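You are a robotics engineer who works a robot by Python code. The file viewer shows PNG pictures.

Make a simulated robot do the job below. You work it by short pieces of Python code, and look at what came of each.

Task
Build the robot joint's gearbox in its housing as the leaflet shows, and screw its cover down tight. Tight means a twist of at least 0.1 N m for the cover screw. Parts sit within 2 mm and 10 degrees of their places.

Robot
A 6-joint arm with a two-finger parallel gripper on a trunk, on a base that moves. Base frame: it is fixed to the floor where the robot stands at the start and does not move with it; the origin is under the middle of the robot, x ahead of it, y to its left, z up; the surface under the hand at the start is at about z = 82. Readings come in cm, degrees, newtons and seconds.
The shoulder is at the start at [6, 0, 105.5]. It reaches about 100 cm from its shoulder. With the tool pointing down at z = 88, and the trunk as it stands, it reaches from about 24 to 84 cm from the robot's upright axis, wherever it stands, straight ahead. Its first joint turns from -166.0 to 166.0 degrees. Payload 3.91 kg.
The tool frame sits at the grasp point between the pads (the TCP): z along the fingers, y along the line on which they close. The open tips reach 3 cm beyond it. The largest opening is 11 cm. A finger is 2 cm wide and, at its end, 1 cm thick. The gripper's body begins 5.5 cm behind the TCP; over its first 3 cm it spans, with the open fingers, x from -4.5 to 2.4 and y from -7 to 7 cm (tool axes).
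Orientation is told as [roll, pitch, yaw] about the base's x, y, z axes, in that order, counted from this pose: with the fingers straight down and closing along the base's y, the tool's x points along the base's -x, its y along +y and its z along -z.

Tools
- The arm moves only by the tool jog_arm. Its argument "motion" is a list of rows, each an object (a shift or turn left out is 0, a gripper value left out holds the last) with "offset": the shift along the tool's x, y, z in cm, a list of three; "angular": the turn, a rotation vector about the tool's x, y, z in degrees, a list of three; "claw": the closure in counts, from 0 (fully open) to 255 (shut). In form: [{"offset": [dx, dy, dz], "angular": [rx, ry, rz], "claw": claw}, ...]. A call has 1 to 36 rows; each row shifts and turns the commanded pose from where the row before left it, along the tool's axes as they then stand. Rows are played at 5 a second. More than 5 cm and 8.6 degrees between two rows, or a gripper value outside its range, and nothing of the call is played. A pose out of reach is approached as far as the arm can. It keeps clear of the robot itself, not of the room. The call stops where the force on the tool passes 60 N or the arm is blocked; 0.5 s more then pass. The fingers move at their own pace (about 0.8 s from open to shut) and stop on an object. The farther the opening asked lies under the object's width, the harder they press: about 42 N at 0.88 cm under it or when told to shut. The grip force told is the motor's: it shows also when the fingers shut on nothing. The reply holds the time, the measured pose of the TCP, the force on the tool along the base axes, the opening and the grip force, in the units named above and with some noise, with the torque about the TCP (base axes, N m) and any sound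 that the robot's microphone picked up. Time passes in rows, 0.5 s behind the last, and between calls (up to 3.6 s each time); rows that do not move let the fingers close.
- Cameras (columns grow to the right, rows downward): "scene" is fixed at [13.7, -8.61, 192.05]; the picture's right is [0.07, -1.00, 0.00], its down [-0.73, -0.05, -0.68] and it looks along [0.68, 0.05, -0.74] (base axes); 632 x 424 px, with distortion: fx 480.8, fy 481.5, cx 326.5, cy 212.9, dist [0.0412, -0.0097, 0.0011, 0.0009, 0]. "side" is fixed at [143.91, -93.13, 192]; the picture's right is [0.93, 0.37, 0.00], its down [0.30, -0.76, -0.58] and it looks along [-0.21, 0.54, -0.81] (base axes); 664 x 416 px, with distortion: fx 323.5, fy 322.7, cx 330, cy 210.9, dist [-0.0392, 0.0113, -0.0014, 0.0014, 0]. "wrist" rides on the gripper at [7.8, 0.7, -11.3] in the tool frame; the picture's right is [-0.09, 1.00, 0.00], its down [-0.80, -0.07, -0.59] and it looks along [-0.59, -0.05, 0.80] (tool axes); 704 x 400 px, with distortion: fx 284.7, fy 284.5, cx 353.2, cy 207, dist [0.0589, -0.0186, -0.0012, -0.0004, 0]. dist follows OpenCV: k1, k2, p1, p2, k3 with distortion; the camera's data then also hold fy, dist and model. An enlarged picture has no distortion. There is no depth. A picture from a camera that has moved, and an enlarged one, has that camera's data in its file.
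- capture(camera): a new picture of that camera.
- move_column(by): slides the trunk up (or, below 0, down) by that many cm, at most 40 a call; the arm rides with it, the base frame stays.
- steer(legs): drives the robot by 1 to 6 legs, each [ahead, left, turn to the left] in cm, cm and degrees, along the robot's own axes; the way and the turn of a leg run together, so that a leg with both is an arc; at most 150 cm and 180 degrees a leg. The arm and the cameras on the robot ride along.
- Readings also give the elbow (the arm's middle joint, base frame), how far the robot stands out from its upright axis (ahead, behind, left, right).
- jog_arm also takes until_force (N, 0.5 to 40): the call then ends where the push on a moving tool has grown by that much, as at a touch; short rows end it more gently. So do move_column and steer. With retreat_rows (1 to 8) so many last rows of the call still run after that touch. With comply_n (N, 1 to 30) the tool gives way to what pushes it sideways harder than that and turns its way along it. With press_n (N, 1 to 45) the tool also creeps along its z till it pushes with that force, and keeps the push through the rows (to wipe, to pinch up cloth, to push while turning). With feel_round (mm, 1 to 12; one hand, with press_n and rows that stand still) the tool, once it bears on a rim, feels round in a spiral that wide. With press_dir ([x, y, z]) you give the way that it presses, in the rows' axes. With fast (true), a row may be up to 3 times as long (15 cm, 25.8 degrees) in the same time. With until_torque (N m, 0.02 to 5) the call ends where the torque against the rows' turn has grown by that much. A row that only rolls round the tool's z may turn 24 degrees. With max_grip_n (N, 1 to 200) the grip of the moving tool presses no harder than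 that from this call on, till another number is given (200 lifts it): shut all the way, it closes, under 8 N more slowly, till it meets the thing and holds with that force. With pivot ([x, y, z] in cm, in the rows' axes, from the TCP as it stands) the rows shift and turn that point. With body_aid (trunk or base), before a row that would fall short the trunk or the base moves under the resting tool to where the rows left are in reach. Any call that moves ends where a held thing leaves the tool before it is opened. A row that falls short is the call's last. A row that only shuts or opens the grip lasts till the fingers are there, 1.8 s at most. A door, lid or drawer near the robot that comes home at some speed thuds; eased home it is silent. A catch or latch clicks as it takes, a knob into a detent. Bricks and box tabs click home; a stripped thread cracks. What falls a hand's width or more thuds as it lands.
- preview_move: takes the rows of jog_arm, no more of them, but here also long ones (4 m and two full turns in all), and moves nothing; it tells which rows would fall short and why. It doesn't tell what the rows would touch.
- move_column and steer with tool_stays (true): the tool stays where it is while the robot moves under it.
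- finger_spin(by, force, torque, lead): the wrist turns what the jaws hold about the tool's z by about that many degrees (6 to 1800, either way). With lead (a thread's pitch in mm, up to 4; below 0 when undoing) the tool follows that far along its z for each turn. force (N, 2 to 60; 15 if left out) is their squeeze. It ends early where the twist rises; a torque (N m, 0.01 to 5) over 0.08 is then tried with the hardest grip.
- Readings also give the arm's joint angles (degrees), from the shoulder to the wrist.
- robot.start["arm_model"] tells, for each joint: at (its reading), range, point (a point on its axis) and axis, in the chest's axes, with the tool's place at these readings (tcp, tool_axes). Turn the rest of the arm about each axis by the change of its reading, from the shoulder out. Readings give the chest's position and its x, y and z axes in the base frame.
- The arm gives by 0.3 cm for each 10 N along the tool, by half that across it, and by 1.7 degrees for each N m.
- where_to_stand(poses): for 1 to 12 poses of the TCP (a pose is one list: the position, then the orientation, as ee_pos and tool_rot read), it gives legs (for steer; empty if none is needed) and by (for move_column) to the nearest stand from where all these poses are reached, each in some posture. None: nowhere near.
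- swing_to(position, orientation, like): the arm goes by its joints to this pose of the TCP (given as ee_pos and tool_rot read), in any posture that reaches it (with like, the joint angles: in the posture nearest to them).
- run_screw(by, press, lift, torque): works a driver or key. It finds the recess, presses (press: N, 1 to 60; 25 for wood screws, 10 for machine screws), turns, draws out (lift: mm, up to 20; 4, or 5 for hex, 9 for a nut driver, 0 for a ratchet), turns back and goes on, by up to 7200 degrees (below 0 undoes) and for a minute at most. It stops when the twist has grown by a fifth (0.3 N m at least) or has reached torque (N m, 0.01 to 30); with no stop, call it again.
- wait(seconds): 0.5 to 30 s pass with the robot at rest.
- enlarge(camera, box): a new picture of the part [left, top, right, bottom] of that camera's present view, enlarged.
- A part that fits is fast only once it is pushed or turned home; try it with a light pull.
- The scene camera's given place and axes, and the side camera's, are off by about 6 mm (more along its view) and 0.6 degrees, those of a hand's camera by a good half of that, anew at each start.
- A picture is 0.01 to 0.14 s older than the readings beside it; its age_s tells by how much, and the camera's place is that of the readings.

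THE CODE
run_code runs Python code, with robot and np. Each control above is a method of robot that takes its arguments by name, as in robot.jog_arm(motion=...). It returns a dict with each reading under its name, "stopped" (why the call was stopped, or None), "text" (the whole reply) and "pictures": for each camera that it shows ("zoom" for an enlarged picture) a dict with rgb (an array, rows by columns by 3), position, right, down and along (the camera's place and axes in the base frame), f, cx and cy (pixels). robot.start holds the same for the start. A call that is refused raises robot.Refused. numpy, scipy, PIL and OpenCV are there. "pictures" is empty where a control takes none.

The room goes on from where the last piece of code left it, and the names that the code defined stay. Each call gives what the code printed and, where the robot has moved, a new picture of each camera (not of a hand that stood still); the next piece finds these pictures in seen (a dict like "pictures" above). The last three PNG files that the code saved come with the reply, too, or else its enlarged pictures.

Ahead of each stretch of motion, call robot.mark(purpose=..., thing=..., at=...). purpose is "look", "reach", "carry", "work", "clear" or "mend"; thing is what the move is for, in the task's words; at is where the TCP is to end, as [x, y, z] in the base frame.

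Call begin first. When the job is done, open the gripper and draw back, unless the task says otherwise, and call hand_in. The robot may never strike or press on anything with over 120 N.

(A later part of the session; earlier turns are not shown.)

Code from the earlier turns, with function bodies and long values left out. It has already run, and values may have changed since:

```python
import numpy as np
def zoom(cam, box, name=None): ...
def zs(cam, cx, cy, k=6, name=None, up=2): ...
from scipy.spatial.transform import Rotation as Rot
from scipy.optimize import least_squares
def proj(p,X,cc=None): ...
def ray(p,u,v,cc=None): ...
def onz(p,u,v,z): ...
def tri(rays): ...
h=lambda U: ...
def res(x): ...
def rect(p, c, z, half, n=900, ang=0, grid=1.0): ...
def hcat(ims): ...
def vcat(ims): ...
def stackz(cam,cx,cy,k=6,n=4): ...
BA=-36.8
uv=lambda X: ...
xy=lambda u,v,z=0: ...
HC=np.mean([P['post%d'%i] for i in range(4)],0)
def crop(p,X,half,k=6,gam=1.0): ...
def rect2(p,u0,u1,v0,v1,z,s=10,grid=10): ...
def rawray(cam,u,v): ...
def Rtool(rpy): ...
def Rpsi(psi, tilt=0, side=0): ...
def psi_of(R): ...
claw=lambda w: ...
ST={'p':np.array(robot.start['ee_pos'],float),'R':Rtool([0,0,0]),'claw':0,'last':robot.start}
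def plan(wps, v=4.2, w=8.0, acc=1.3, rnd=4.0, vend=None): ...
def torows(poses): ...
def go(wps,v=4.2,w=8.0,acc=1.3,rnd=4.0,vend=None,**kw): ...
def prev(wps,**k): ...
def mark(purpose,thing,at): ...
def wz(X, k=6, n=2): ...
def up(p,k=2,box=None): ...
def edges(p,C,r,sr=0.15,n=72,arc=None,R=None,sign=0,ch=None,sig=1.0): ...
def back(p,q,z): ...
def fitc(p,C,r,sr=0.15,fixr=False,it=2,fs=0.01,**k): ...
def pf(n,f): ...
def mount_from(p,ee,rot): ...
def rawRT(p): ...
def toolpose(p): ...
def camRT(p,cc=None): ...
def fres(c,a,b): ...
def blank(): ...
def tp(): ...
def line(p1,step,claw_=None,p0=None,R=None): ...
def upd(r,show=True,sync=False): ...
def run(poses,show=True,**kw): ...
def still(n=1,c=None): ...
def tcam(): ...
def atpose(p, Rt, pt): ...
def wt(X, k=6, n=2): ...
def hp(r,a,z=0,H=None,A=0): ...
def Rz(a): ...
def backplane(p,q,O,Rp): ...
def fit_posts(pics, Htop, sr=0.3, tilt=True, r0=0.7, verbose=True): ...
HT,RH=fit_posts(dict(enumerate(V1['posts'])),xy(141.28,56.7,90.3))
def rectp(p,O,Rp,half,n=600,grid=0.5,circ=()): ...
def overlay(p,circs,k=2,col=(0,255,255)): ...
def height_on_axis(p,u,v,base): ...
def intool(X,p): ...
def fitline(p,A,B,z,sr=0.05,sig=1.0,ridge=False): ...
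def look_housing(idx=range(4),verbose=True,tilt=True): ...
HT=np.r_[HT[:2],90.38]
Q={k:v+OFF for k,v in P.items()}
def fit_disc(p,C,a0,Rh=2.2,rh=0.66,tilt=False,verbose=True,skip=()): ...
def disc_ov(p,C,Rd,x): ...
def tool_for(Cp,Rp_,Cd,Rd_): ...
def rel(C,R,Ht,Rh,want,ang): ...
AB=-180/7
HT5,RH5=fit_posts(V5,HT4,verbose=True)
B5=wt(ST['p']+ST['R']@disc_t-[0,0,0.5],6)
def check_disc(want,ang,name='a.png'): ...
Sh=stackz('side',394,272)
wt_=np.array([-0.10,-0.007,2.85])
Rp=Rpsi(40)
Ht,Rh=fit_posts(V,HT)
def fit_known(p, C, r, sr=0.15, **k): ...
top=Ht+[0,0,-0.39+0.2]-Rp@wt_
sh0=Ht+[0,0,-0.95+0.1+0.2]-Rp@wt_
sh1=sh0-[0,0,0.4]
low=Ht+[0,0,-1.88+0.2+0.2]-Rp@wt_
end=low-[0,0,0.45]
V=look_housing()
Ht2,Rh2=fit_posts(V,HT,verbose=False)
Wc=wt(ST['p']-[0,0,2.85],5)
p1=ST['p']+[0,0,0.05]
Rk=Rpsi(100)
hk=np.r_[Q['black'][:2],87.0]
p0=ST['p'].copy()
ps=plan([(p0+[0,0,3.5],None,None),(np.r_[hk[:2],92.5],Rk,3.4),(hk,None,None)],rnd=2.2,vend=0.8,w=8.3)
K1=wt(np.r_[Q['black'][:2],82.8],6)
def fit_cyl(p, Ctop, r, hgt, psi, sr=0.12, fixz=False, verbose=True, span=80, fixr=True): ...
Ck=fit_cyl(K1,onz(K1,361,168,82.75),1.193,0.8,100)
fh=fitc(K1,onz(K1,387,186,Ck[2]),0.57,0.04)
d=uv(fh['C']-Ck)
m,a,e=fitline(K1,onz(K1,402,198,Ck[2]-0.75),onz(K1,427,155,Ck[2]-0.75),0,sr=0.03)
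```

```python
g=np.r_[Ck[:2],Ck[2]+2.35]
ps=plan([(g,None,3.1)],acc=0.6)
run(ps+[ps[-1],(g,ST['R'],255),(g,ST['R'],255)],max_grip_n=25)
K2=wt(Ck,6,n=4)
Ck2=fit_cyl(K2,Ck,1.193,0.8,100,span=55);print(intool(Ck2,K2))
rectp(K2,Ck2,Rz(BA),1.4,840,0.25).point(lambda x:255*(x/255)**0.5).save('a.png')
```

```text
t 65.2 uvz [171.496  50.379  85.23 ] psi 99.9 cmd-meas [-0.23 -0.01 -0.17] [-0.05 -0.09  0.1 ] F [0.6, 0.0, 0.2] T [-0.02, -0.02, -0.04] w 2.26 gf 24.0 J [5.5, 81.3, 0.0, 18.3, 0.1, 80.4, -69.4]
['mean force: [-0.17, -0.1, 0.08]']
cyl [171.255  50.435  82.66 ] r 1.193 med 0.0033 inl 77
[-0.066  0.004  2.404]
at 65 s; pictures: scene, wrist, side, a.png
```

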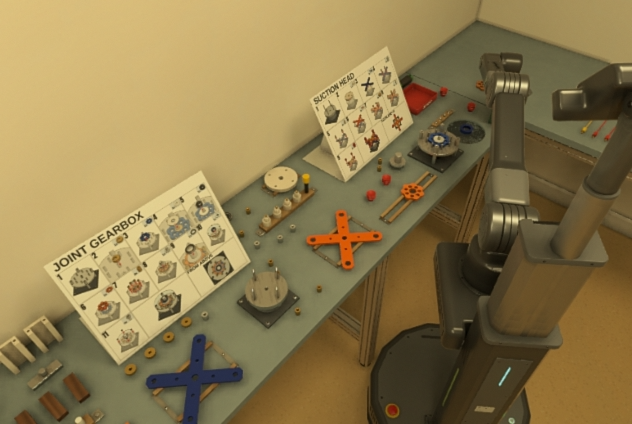

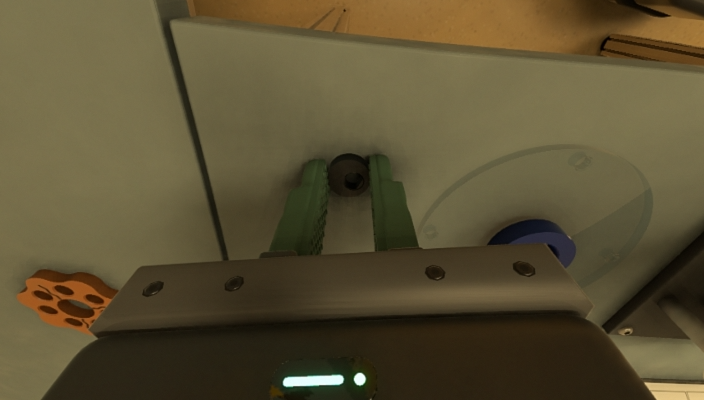

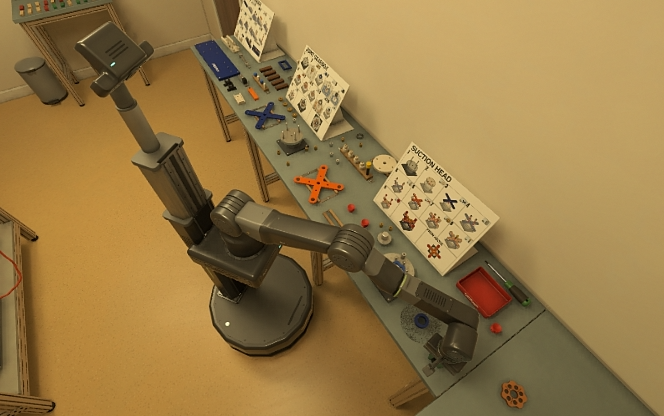

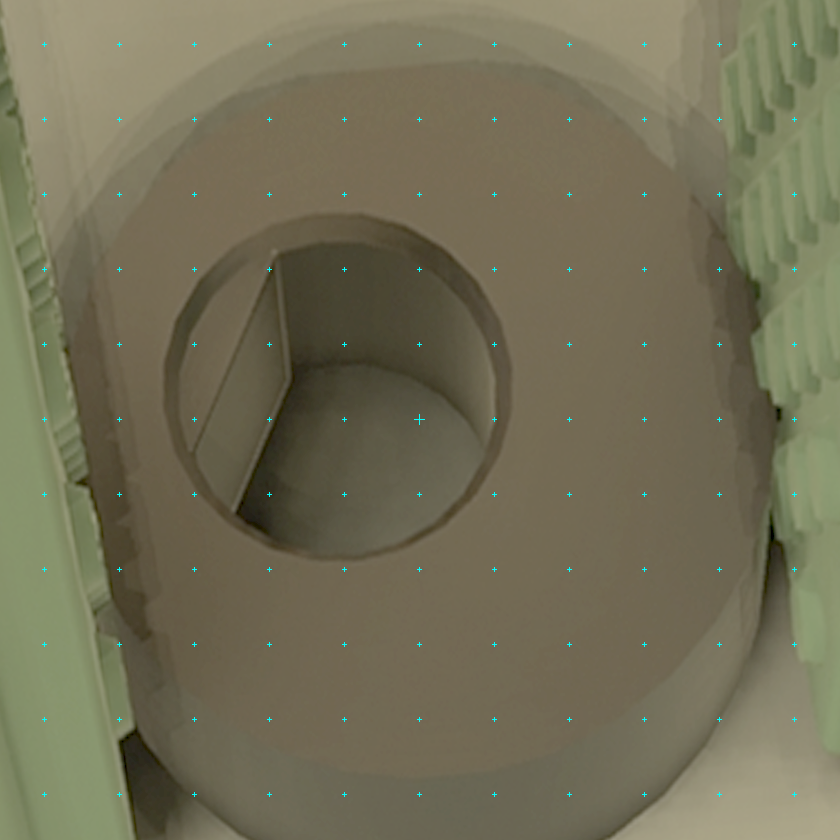

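```python
hk_t=intool(Ck2+xy(-0.272,0.112,0),K2)+[0,0,0.8];print(hk_t)
Rp=Rpsi(-57.8)
tgt=HT+[0,0,-0.39-0.15]-Rp@hk_t
mark('carry','black cam',tgt-[0,0,1.2])
p0=ST['p'].copy()
ps=plan([(np.r_[p0[:2],91],Rpsi(90),None),(xy(148,55.3,95.4),Rpsi(-40),None),(np.r_[tgt[:2],95.0],Rp,None),(tgt+[0,0,0.5],None,None)],rnd=2.0,vend=0.45,acc=1.0,w=8.4);print(len(ps))
run(ps+[ps[-1]])
V=look_housing();Ht,Rh=fit_posts(V,HT)
K3=wt(ST['p']-[0,0,2.8],6,n=3)
hb_=ST['p']+Rp@hk_t;print(Rh.T@(hb_-Ht))
overlay(K3,[(hb_+[0,0,0.8],0.58,Rh),(Ht+Rh@[0,0,-0.39],0.17,Rh),(Ht+Rh@[0,0,-1.69],1.8,Rh)]).point(lambda x:255*(x/255)**0.7).save('a.png')
```

```text
[-0.223  0.252  3.204]
26
t 70.7 uvz [141.031  56.762  93.79 ] psi -57.5 cmd-meas [-0.09 -0.01 -0.25] [-0.02 -0.3  -0.3 ] F [-0.4, 0.0, 0.6] T [0.01, 0.0, -0.03] w 2.26 gf 24.5 J [-16.4, 46.9, 0.0, 77.1, 0.0, 56.3, 109.8]
post0 [147.006  59.001  90.38 ] r 0.696 n 72 rms 0.0019
post1 [138.964  62.416  90.38 ] r 0.695 n 72 rms 0.0012
post2 [135.563  54.438  90.38 ] r 0.690 n 70 rms 0.0018
post3 [143.558  51.029  90.38 ] r 0.691 n 46 rms 0.0021
housing top [141.292  56.66   90.279] tilt/yaw [ 0.161 -0.495 -0.51 ] r 0.699 rms 0.0015
[-0.022  0.034  0.061]
at 71 s; pictures: scene, wrist, side, a.png
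```

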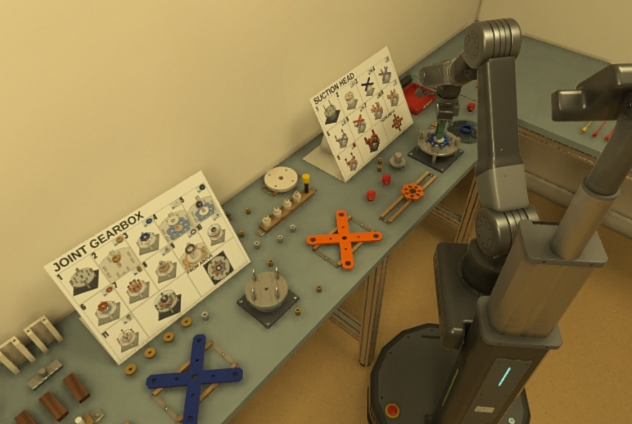

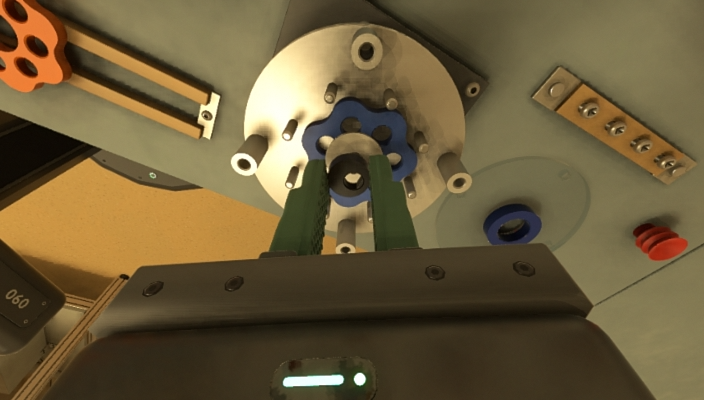

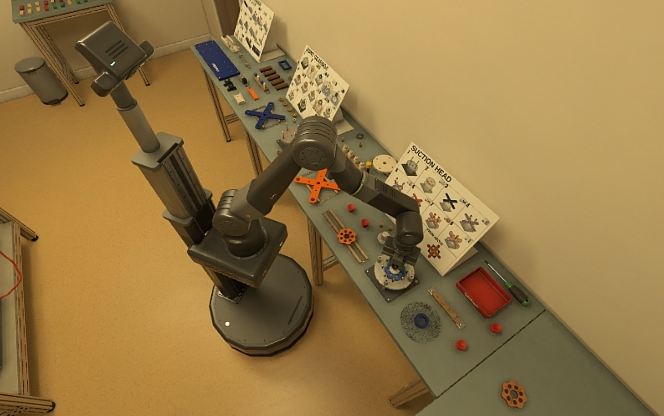

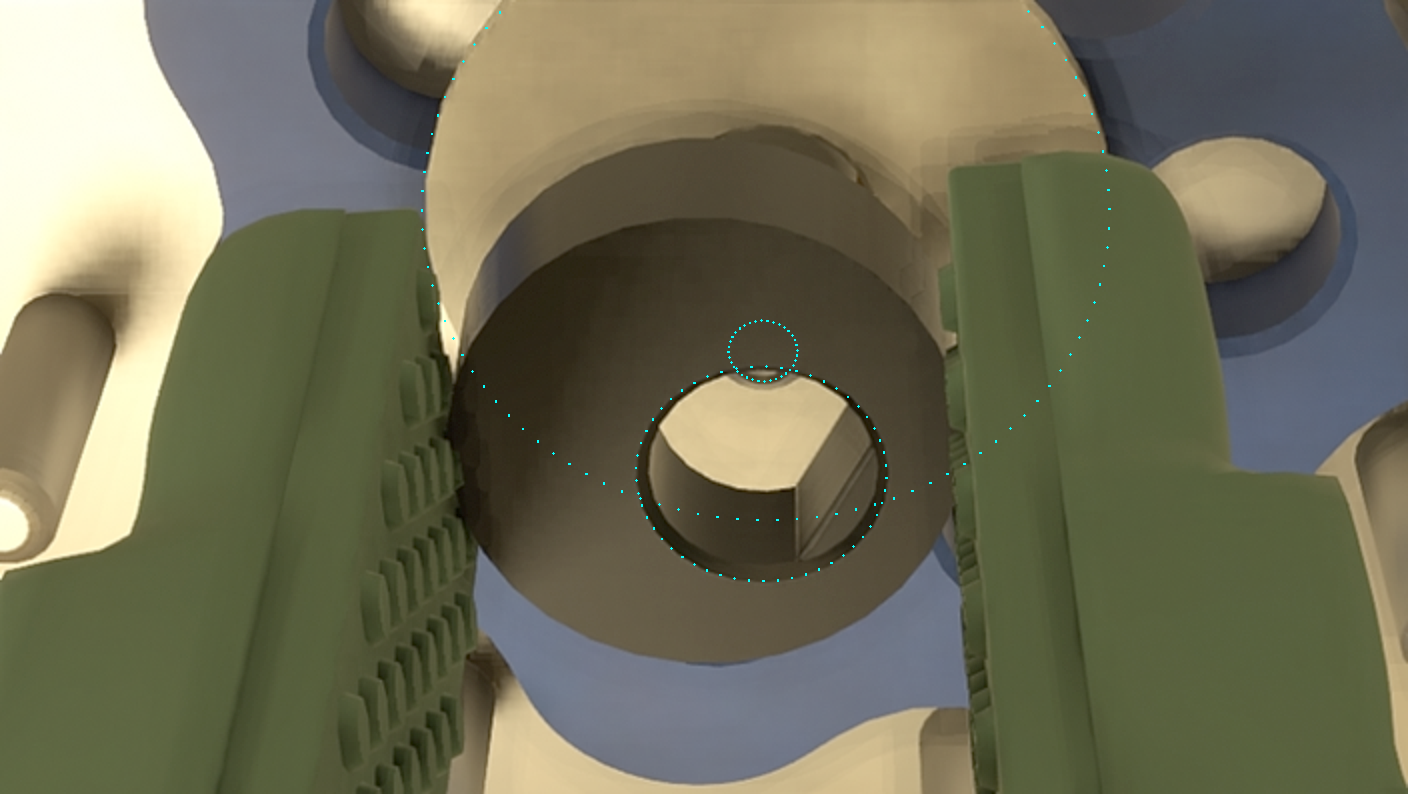

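```python
dR=Rot.from_rotvec(np.radians([0.1,-0.35,-0.3])).as_matrix();R1=dR@Rp
def at_h(z,Ht_,Rh_,R1,off,xy_=(0,0)): return Ht_+Rh_@[xy_[0],xy_[1],z]-R1@off
top=at_h(-0.39,Ht,Rh,R1,hk_t);s0=at_h(-0.85,Ht,Rh,R1,hk_t);low=at_h(-1.5,Ht,Rh,R1,hk_t);end=at_h(-1.95,Ht,Rh,R1,hk_t)
r=run(line(top,0.25,R=R1)+line(s0,0.2,p0=top,R=R1)+line(low,0.1,p0=s0,R=R1)+line(end,0.06,p0=low,R=R1),until_force=6)
V=look_housing();Ht2,Rh2=fit_posts(V,HT,verbose=False);print(uv(Ht2),Rh2.T@(ST['p']+R1@hk_t-Ht2))
K4=wt(ST['p']-[0,0,2.4],5);up(K4).point(lambda x:255*(x/255)**0.7).save('a.png')
```

```text
t 73.1 uvz [141.035  56.64   92.66 ] psi -57.9 cmd-meas [-0.08  0.07  0.  ] [ 0.2  -0.36 -0.2 ] F [0.0, 1.5, -0.2] T [0.06, 0.01, -0.04] w 2.26 gf 24.5 J [-16.3, 47.6, 0.0, 77.7, 0.0, 54.5, 110.3]
["stopped in row 9: the force on the tool changed by as much as was asked; the commanded pose now lies on the row's line, as far along as the tool got"]
[141.3    56.654  90.497] [-0.003 -0.008 -1.04 ]
at 73 s; pictures: scene, wrist, side, a.png
```

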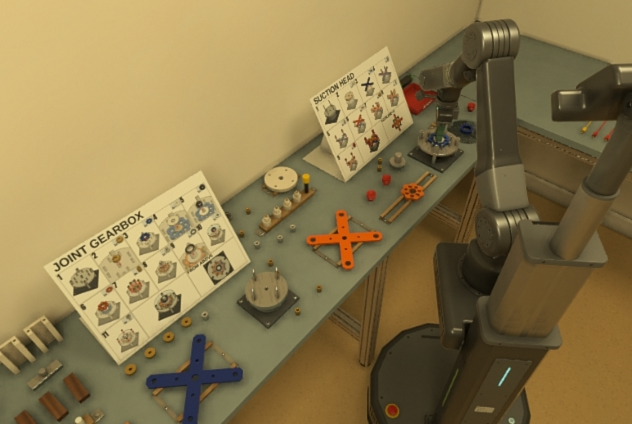

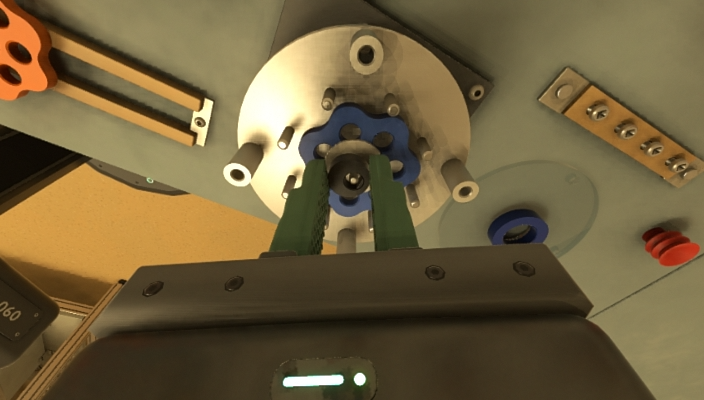

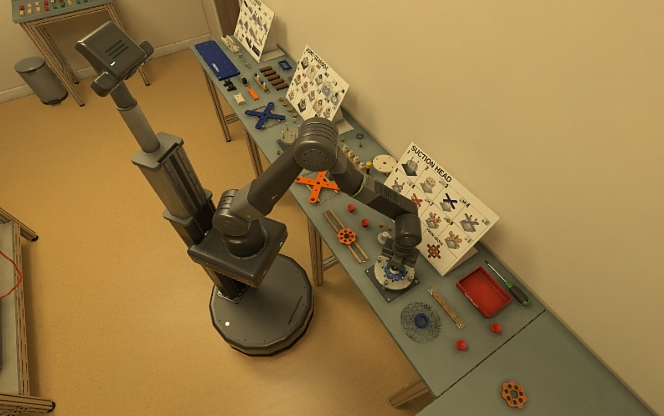

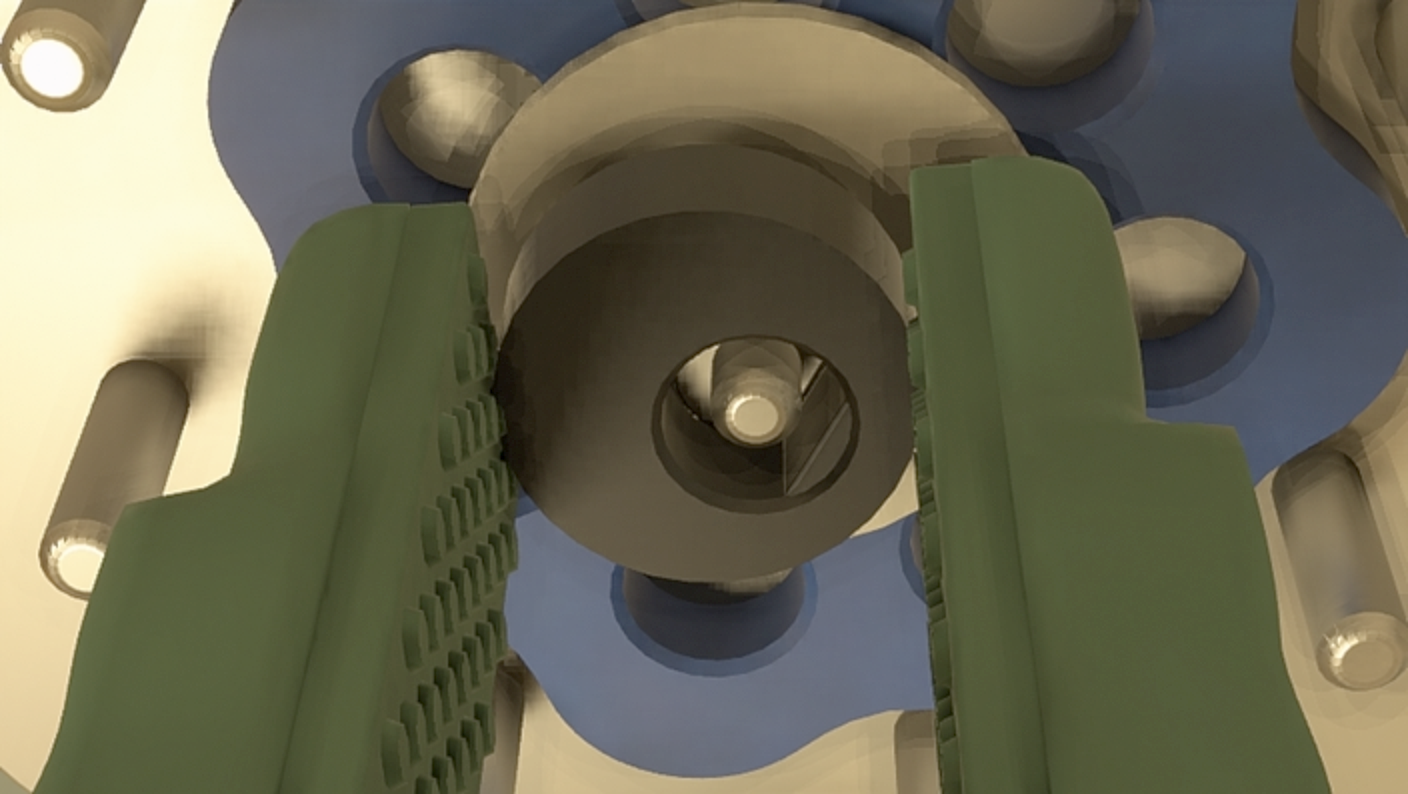

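```python
K5=wt(ST['p']+R1@hk_t+[0,0,0.3],6,n=6)
g=lambda im,k=0.55:im.point(lambda x:255*(x/255)**k)
a=g(rectp(K5,Ht2+Rh2@[0,0,-0.97],Rh2,0.8,640,0.25,[(0,0,0.5)]))
Vw=Ht2
b=rectp(B5,HT5+RH5@[0,0,-0.95],RH5,0.8,640,0.25,[(0,0,0.5)])
hcat([a,b]).save('a.png')
c=rectp(Wc,xy(141.308,56.594,90.542)+[0,0,-0.95],RH,0.8,640,0.25,[(0,0,0.5)])
d=rectp(Sh,HC+[0,0,-0.95],Rz(BA),0.8,640,0.25,[(0,0,0.5)])
hcat([c,d]).save('b.png')
```

```text
at 73 s; pictures: a.png, b.png
```

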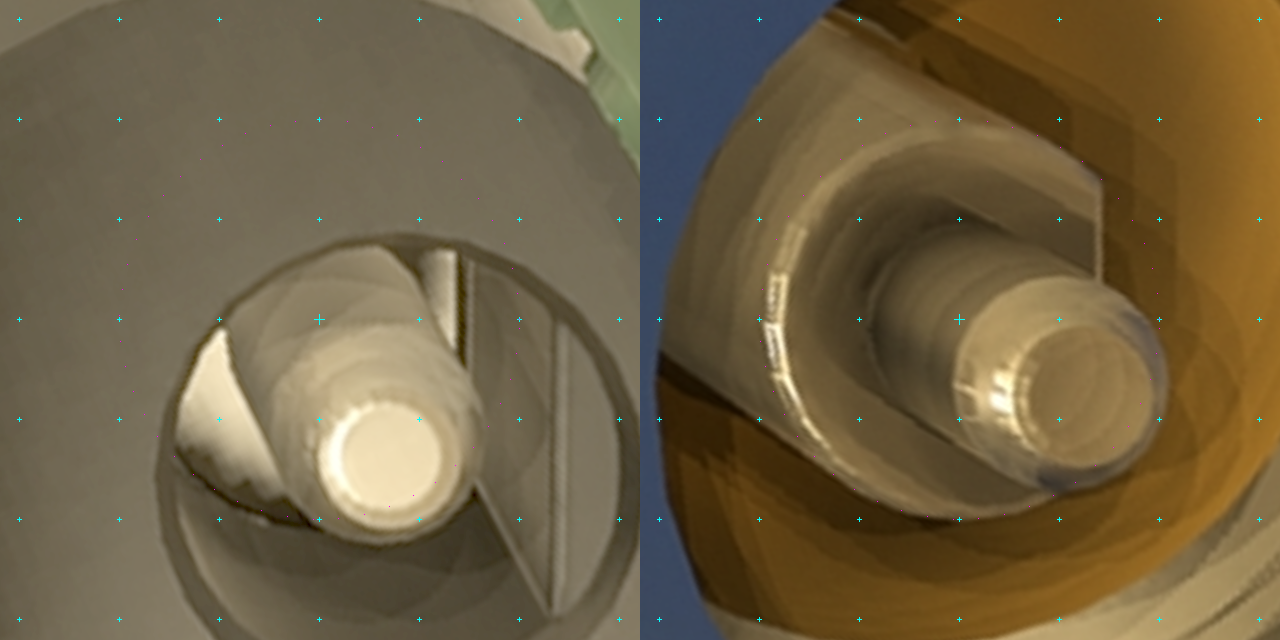

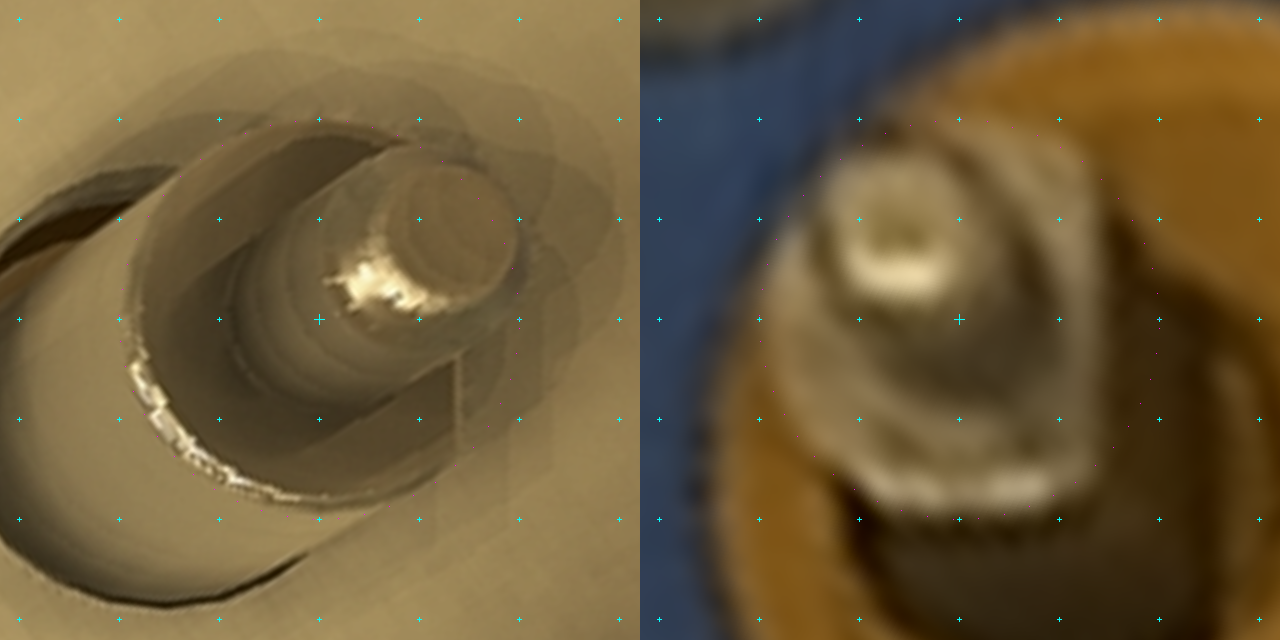

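```python
p1=ST['p']+Rh2@[0.025,0.005,0.02]; end=p1-[0,0,1.0]
r=run([(p1,R1,255)]*2+line(end,0.07,p0=p1),until_force=8)
V=look_housing();Ht2,Rh2=fit_posts(V,HT,verbose=False);print(uv(Ht2),Rh2.T@(ST['p']+R1@hk_t-Ht2))
K4=wt(ST['p']-[0,0,2.4],5);up(K4).point(lambda x:255*(x/255)**0.7).save('a.png')
```

```text
t 75.2 uvz [141.139  56.768  92.74 ] psi -57.9 cmd-meas [-0.16 -0.06 -0.06] [ 0.2  -0.36 -0.2 ] F [1.0, 1.4, 0.2] T [0.06, -0.03, -0.03] w 2.26 gf 23.8 J [-16.3, 47.6, 0.0, 77.5, -0.1, 54.6, 110.2]
["stopped in row 8: the force on the tool changed by as much as was asked; the commanded pose now lies on the row's line, as far along as the tool got"]
[141.223  56.664  90.408] [ 0.094  0.005 -0.931]
at 75 s; pictures: scene, wrist, side, a.png
```

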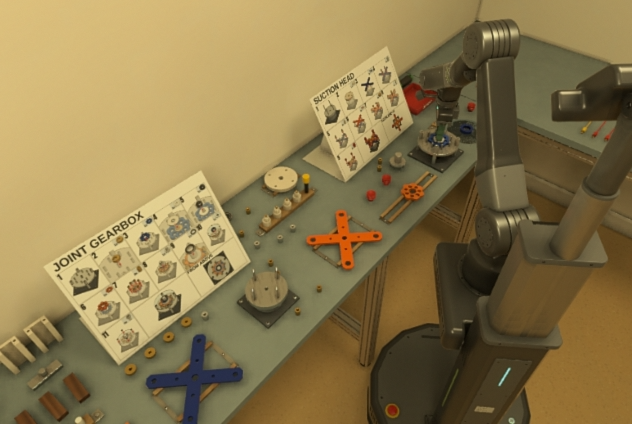

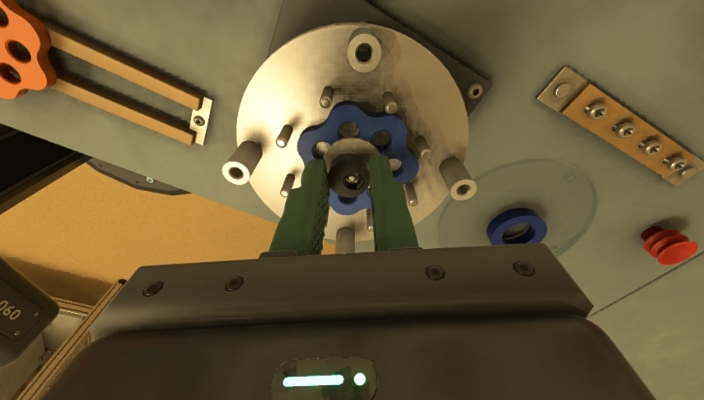

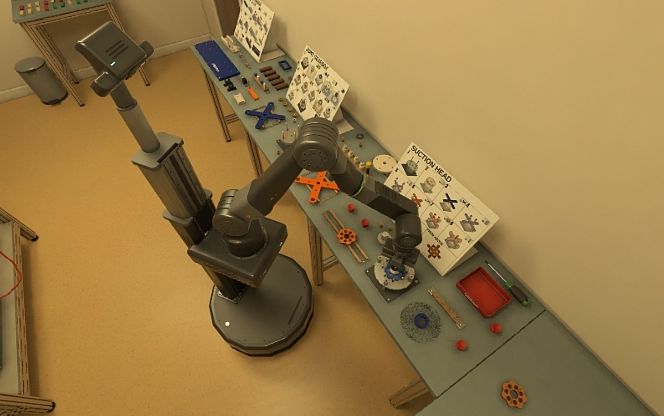

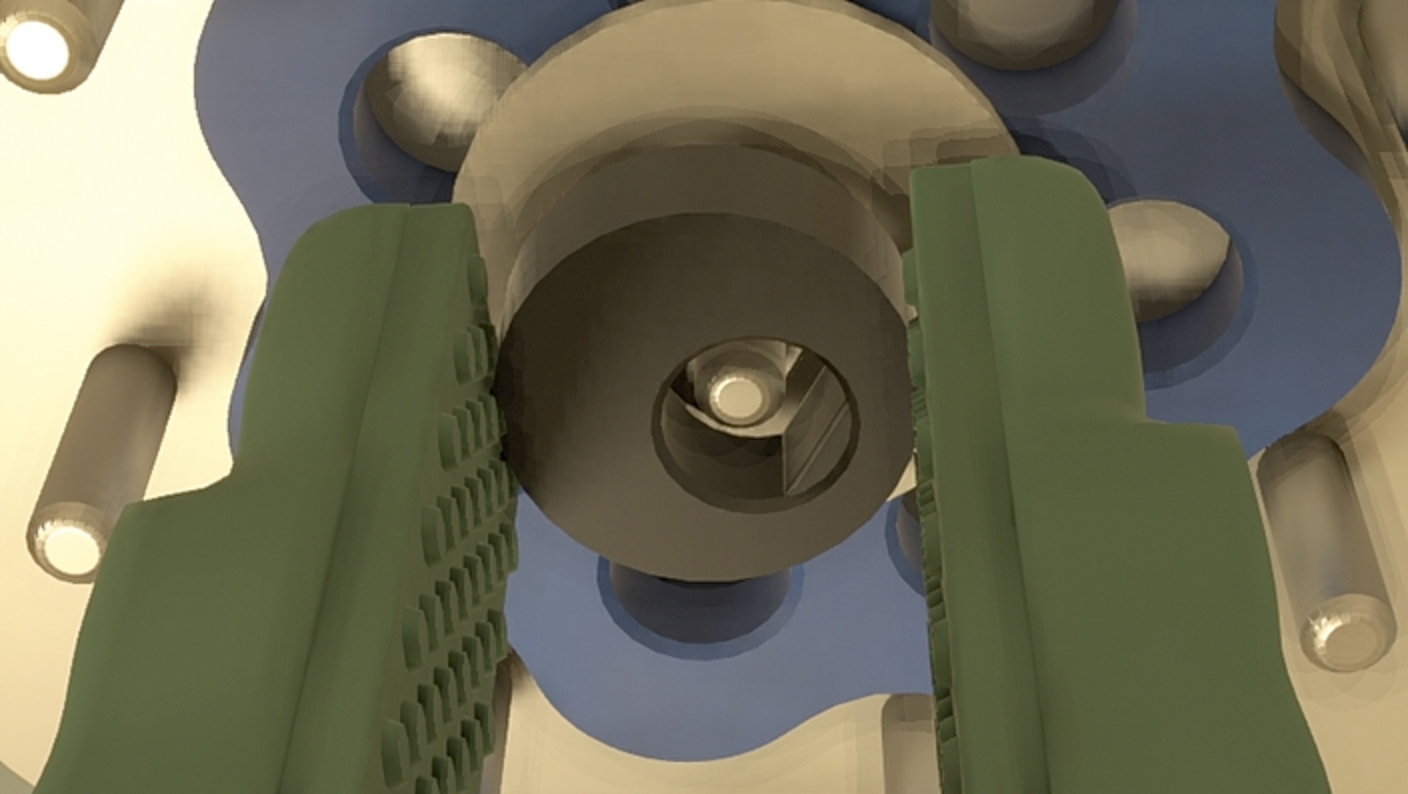

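```python
p1=ST['p']+Rh2@[-0.08,0,0.03]
r=run([(p1,R1,255)])
r=run(still(3),press_n=8,feel_round=1.5)
ST['p'][2]=r['ee_pos'][2]
V=look_housing();Ht2,Rh2=fit_posts(V,HT,verbose=False);print(uv(Ht2),Rh2.T@(ST['p']+R1@hk_t-Ht2))
K4=wt(ST['p']-[0,0,2.4],5);up(K4).point(lambda x:255*(x/255)**0.7).save('a.png')
```

```text
t 75.6 uvz [141.019  56.578  92.71 ] psi -57.9 cmd-meas [-0.12  0.13 -0.  ] [ 0.3  -0.37 -0.2 ] F [-0.1, -0.7, 0.5] T [0.03, -0.01, 0.03] w 2.26 gf 24.1 J [-16.4, 47.5, 0.0, 77.8, -0.2, 54.5, 110.4]
t 93.0 uvz [140.975  56.77   91.82 ] psi -58.3 cmd-meas [-0.08 -0.06  0.89] [ 0.22 -0.06  0.2 ] F [0.0, -1.2, 7.7] T [-0.04, 0.05, 0.04] w 2.26 gf 24.5 J [-16.5, 48.5, 0.0, 77.9, -0.3, 53.4, 111.0]
['mean force: [0.87, 1.09, 7.28]', 'the tool went since the first touch: [0.01, 0.04, -0.2]']
[141.258  56.638  90.49 ] [-0.004 -0.027 -1.874]
at 93 s; pictures: scene, wrist, side, a.png
```

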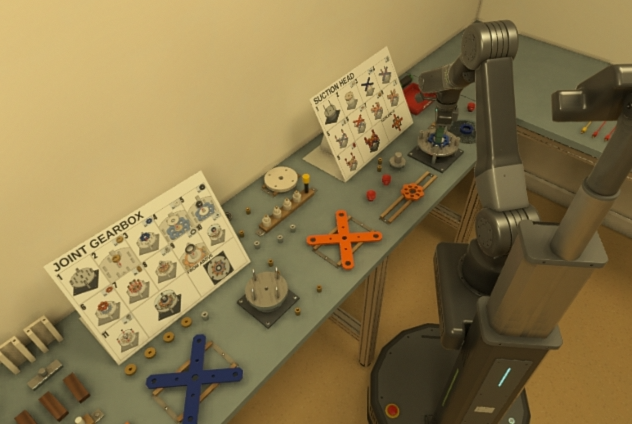

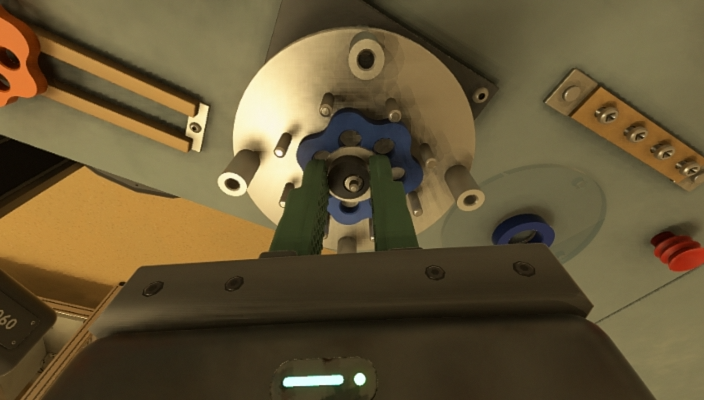

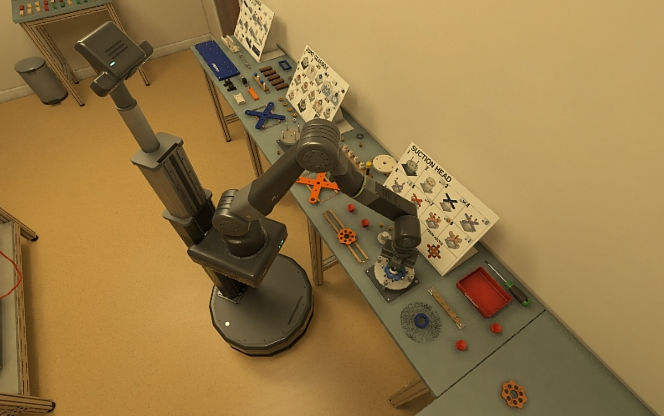

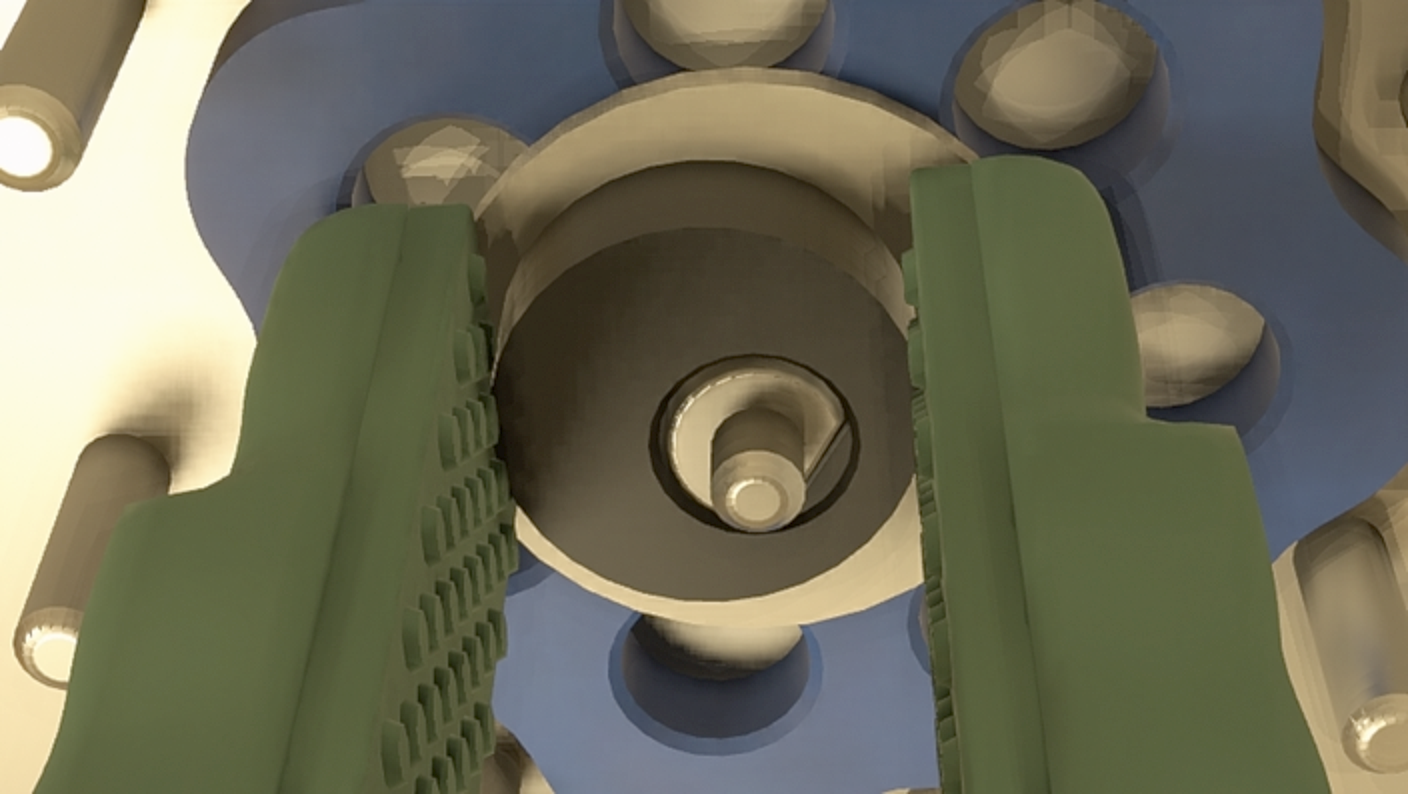

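```python
ST['p'][2]=91.5
mark('clear','black cam',ST['p']+[0,0,3])
p1=ST['p']+[0,0,0.2]
run([(p1,ST['R'],claw(3.1))]*2)
Ro=Rpsi(6.4); Co=xy(118.85,51.67,83.74); ho=np.r_[Co[:2],88.0]-0.277*Ro[:,0]
mark('reach','orange disc',np.r_[ho[:2],86.0])
p0=ST['p'].copy()
ps=plan([(p0+[0,0,3.6],None,None),(np.r_[ho[:2],93.5],Ro,8.5),(ho,None,None)],rnd=2.2,vend=0.8,w=8.3)
run(ps+[ps[-1]])
O1=wt(Co,3.2)
Co,ao,Rd,x=fit_disc(O1,Co,3.2,rh=0.675,tilt=True)
disc_ov(O1,Co,Rd,x).save('a.png')
Sh=stackz('side',394,272); rect(Sh,HC+[0,0,0],HC[2]-1.85,5,800,BA).save('b.png')
```

```text
t 93.8 uvz [140.941  56.832  91.88 ] psi -57.7 cmd-meas [-0.04 -0.12 -0.18] [ 0.42 -0.18 -0.4 ] F [0.8, -0.5, 4.6] T [-0.02, 0.0, 0.0] w 3.06 gf 0.1 J [-16.6, 48.5, 0.0, 77.9, -0.3, 53.4, 110.7]
t 97.2 uvz [119.147  51.693  88.01 ] psi 6.7 cmd-meas [-0.02  0.01 -0.01] [ 0.4  -0.12 -0.3 ] F [0.8, -0.2, 0.4] T [0.02, -0.02, -0.01] w 8.51 gf 0.1 J [-37.6, 39.4, 0.0, 109.1, -0.2, 31.7, 67.2]
disc [118.775  51.724  83.728] tilt [ 0.348 -0.169] ang 3.18 rc 1.221 rh 0.674 n 72 {0: 41, 1: 39, 2: 44, 3: 45, 4: 40, 5: 26, 6: 44} med 0.0018
at 97 s; pictures: scene, wrist, side, a.png, b.png
```

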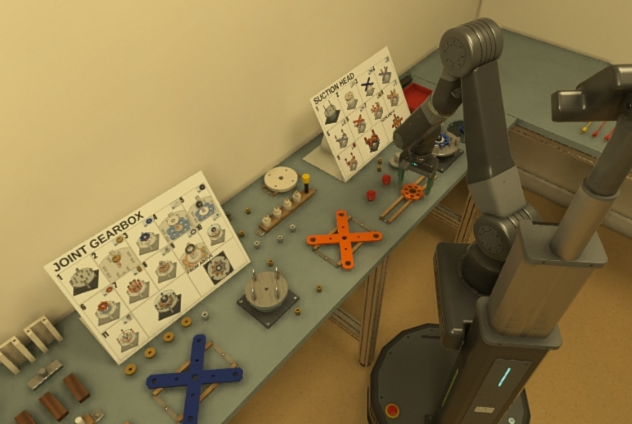

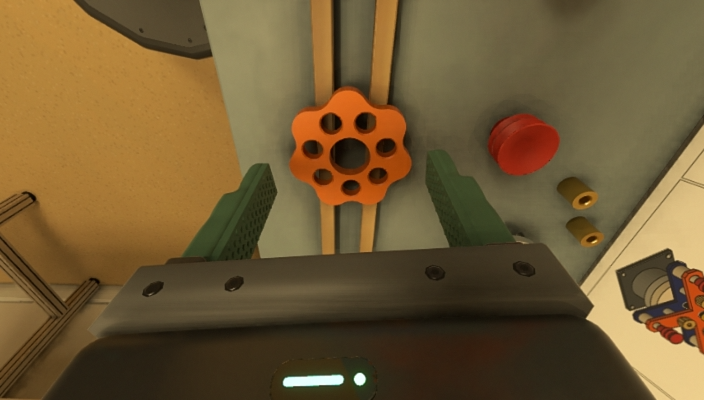

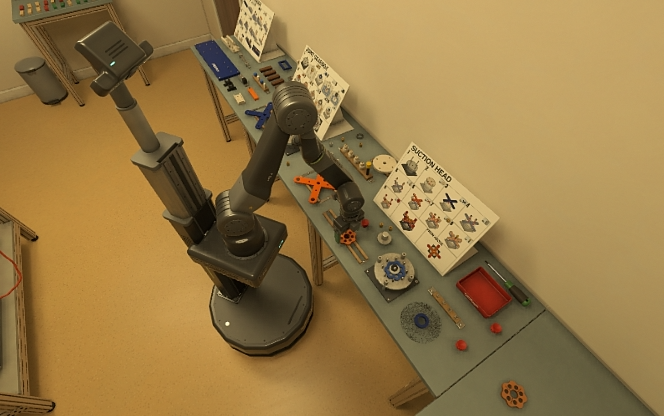

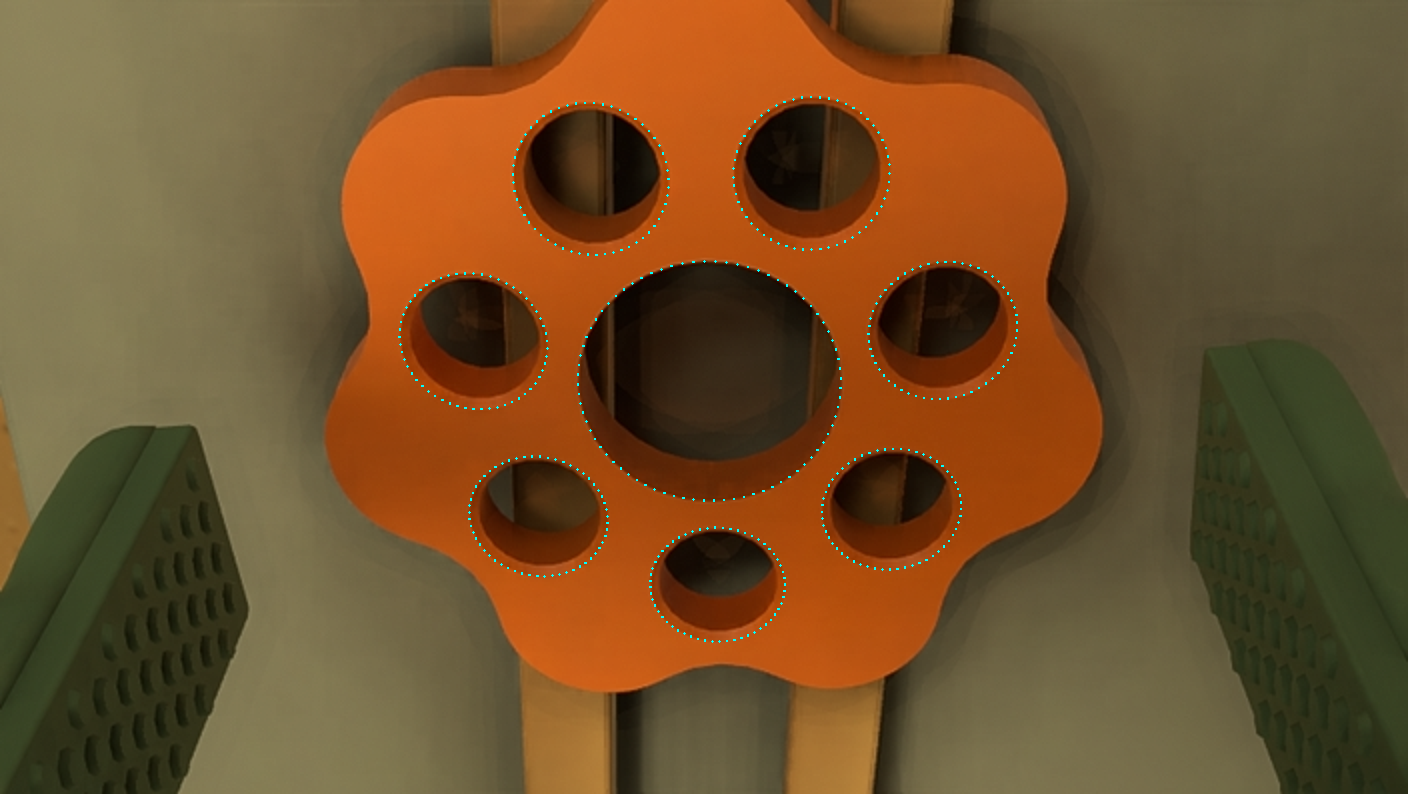

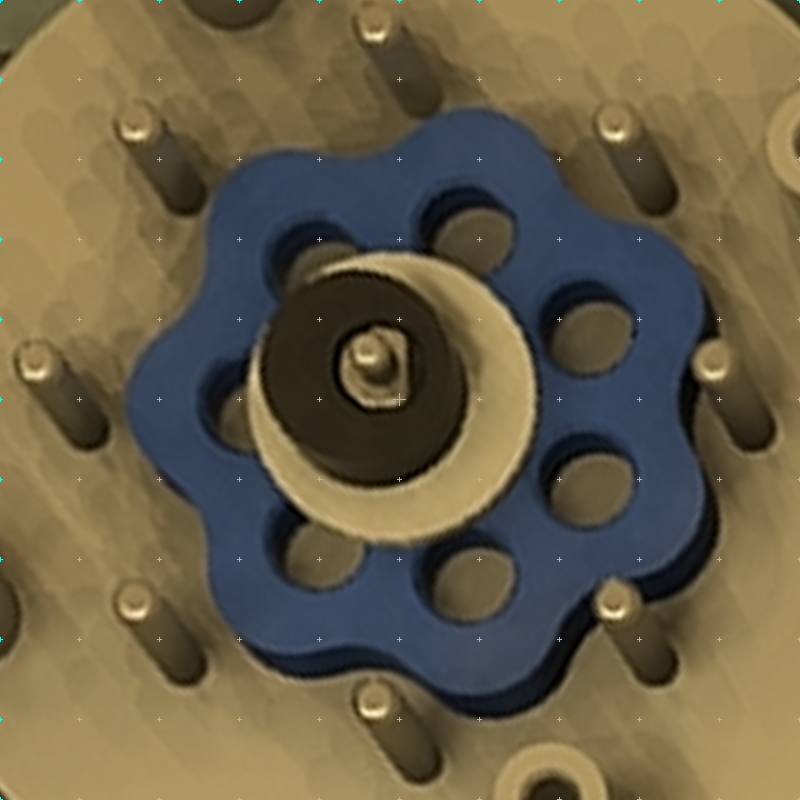

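```python
# take the measured lean into the tracked pose
dR=Rot.from_rotvec(np.radians([-0.3,0.15,0])).as_matrix(); Co=ST['p']+dR@(Co-ST['p']); ST['R']=dR@ST['R']
Ro=Rpsi(-22.7+ (ao+25.71+0.2)); print(psi_of(Ro))
g=np.r_[Co[:2],Co[2]+2.28]-0.277*Ro[:,0]-0.033*Ro[:,1]
mark('reach','orange disc',g)
ps=plan([(g,Ro,8.0)],acc=0.7)
run(ps+[(g,Ro,claw(8.0)),(g,Ro,255),(g,Ro,255)],max_grip_n=38)
O2=wt(Co,3)
C2,a2,Rd2,x=fit_disc(O2,Co,ao,rh=0.675,tilt=True); disc_t=intool(C2,O2);print(disc_t)
p1,R1=tool_for(C2,Rd2,HT+RH@[-0.3,0,-0.39+0.8+0.15],Rz(BA-0.25+AB))
print(psi_of(R1),uv(p1))
mark('carry','orange disc',p1-[0,0,1.4])
p0=ST['p'].copy()
ps=plan([(np.r_[p0[:2],95.3],None,None),(np.r_[p1[:2],95.3],R1,None),(p1,None,None)],rnd=2.5,vend=0.5)
run(ps+[ps[-1]])
HT6=HT
C5,Rd5,Ht,Rh=check_disc([-0.3,0,0],AB)
```

```text
6.387275488491753
t 99.1 uvz [119.023  51.425  86.05 ] psi 6.6 cmd-meas [ 0.04  0.27 -0.04] [-0.24  0.37 -0.21] F [-0.5, 0.3, 1.4] T [0.05, -0.03, 0.0] w 7.27 gf 42.2 J [-37.7, 42.0, 0.0, 109.9, 0.1, 27.6, 67.0]
['mean force: [-0.1, 0.07, 1.15]']
disc [118.82  51.7   83.73] tilt [-0.646  0.728] ang 2.86 rc 1.221 rh 0.675 n 72 {0: 40, 1: 42, 2: 44, 3: 45, 4: 44, 5: 43, 6: 48} med 0.0016
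[0.237 0.029 2.278]
-22.437129592605515 [141.156  56.546  93.219]
t 102.2 uvz [141.227  56.684  93.08 ] psi -22.4 cmd-meas [-0.07 -0.14  0.14] [-0.34  0.22 -0.04] F [1.2, 0.3, -0.7] T [0.01, 0.0, 0.0] w 7.27 gf 41.7 J [-16.1, 46.7, 0.0, 78.4, 0.3, 53.5, 74.3]
disc [140.973  56.691  90.942] tilt [0.067 0.033] ang -25.95 rc 1.221 rh 0.673 n 71 {0: 32, 1: 36, 2: 38, 3: 43, 4: 21, 5: 24, 6: 41} med 0.0018
[0.236 0.026 2.276] [141.448  56.567  90.392]
off [-0.176  0.118  0.55 ] rot [0.357 0.026 0.004]
at 102 s; pictures: scene, wrist, side, a.png
```

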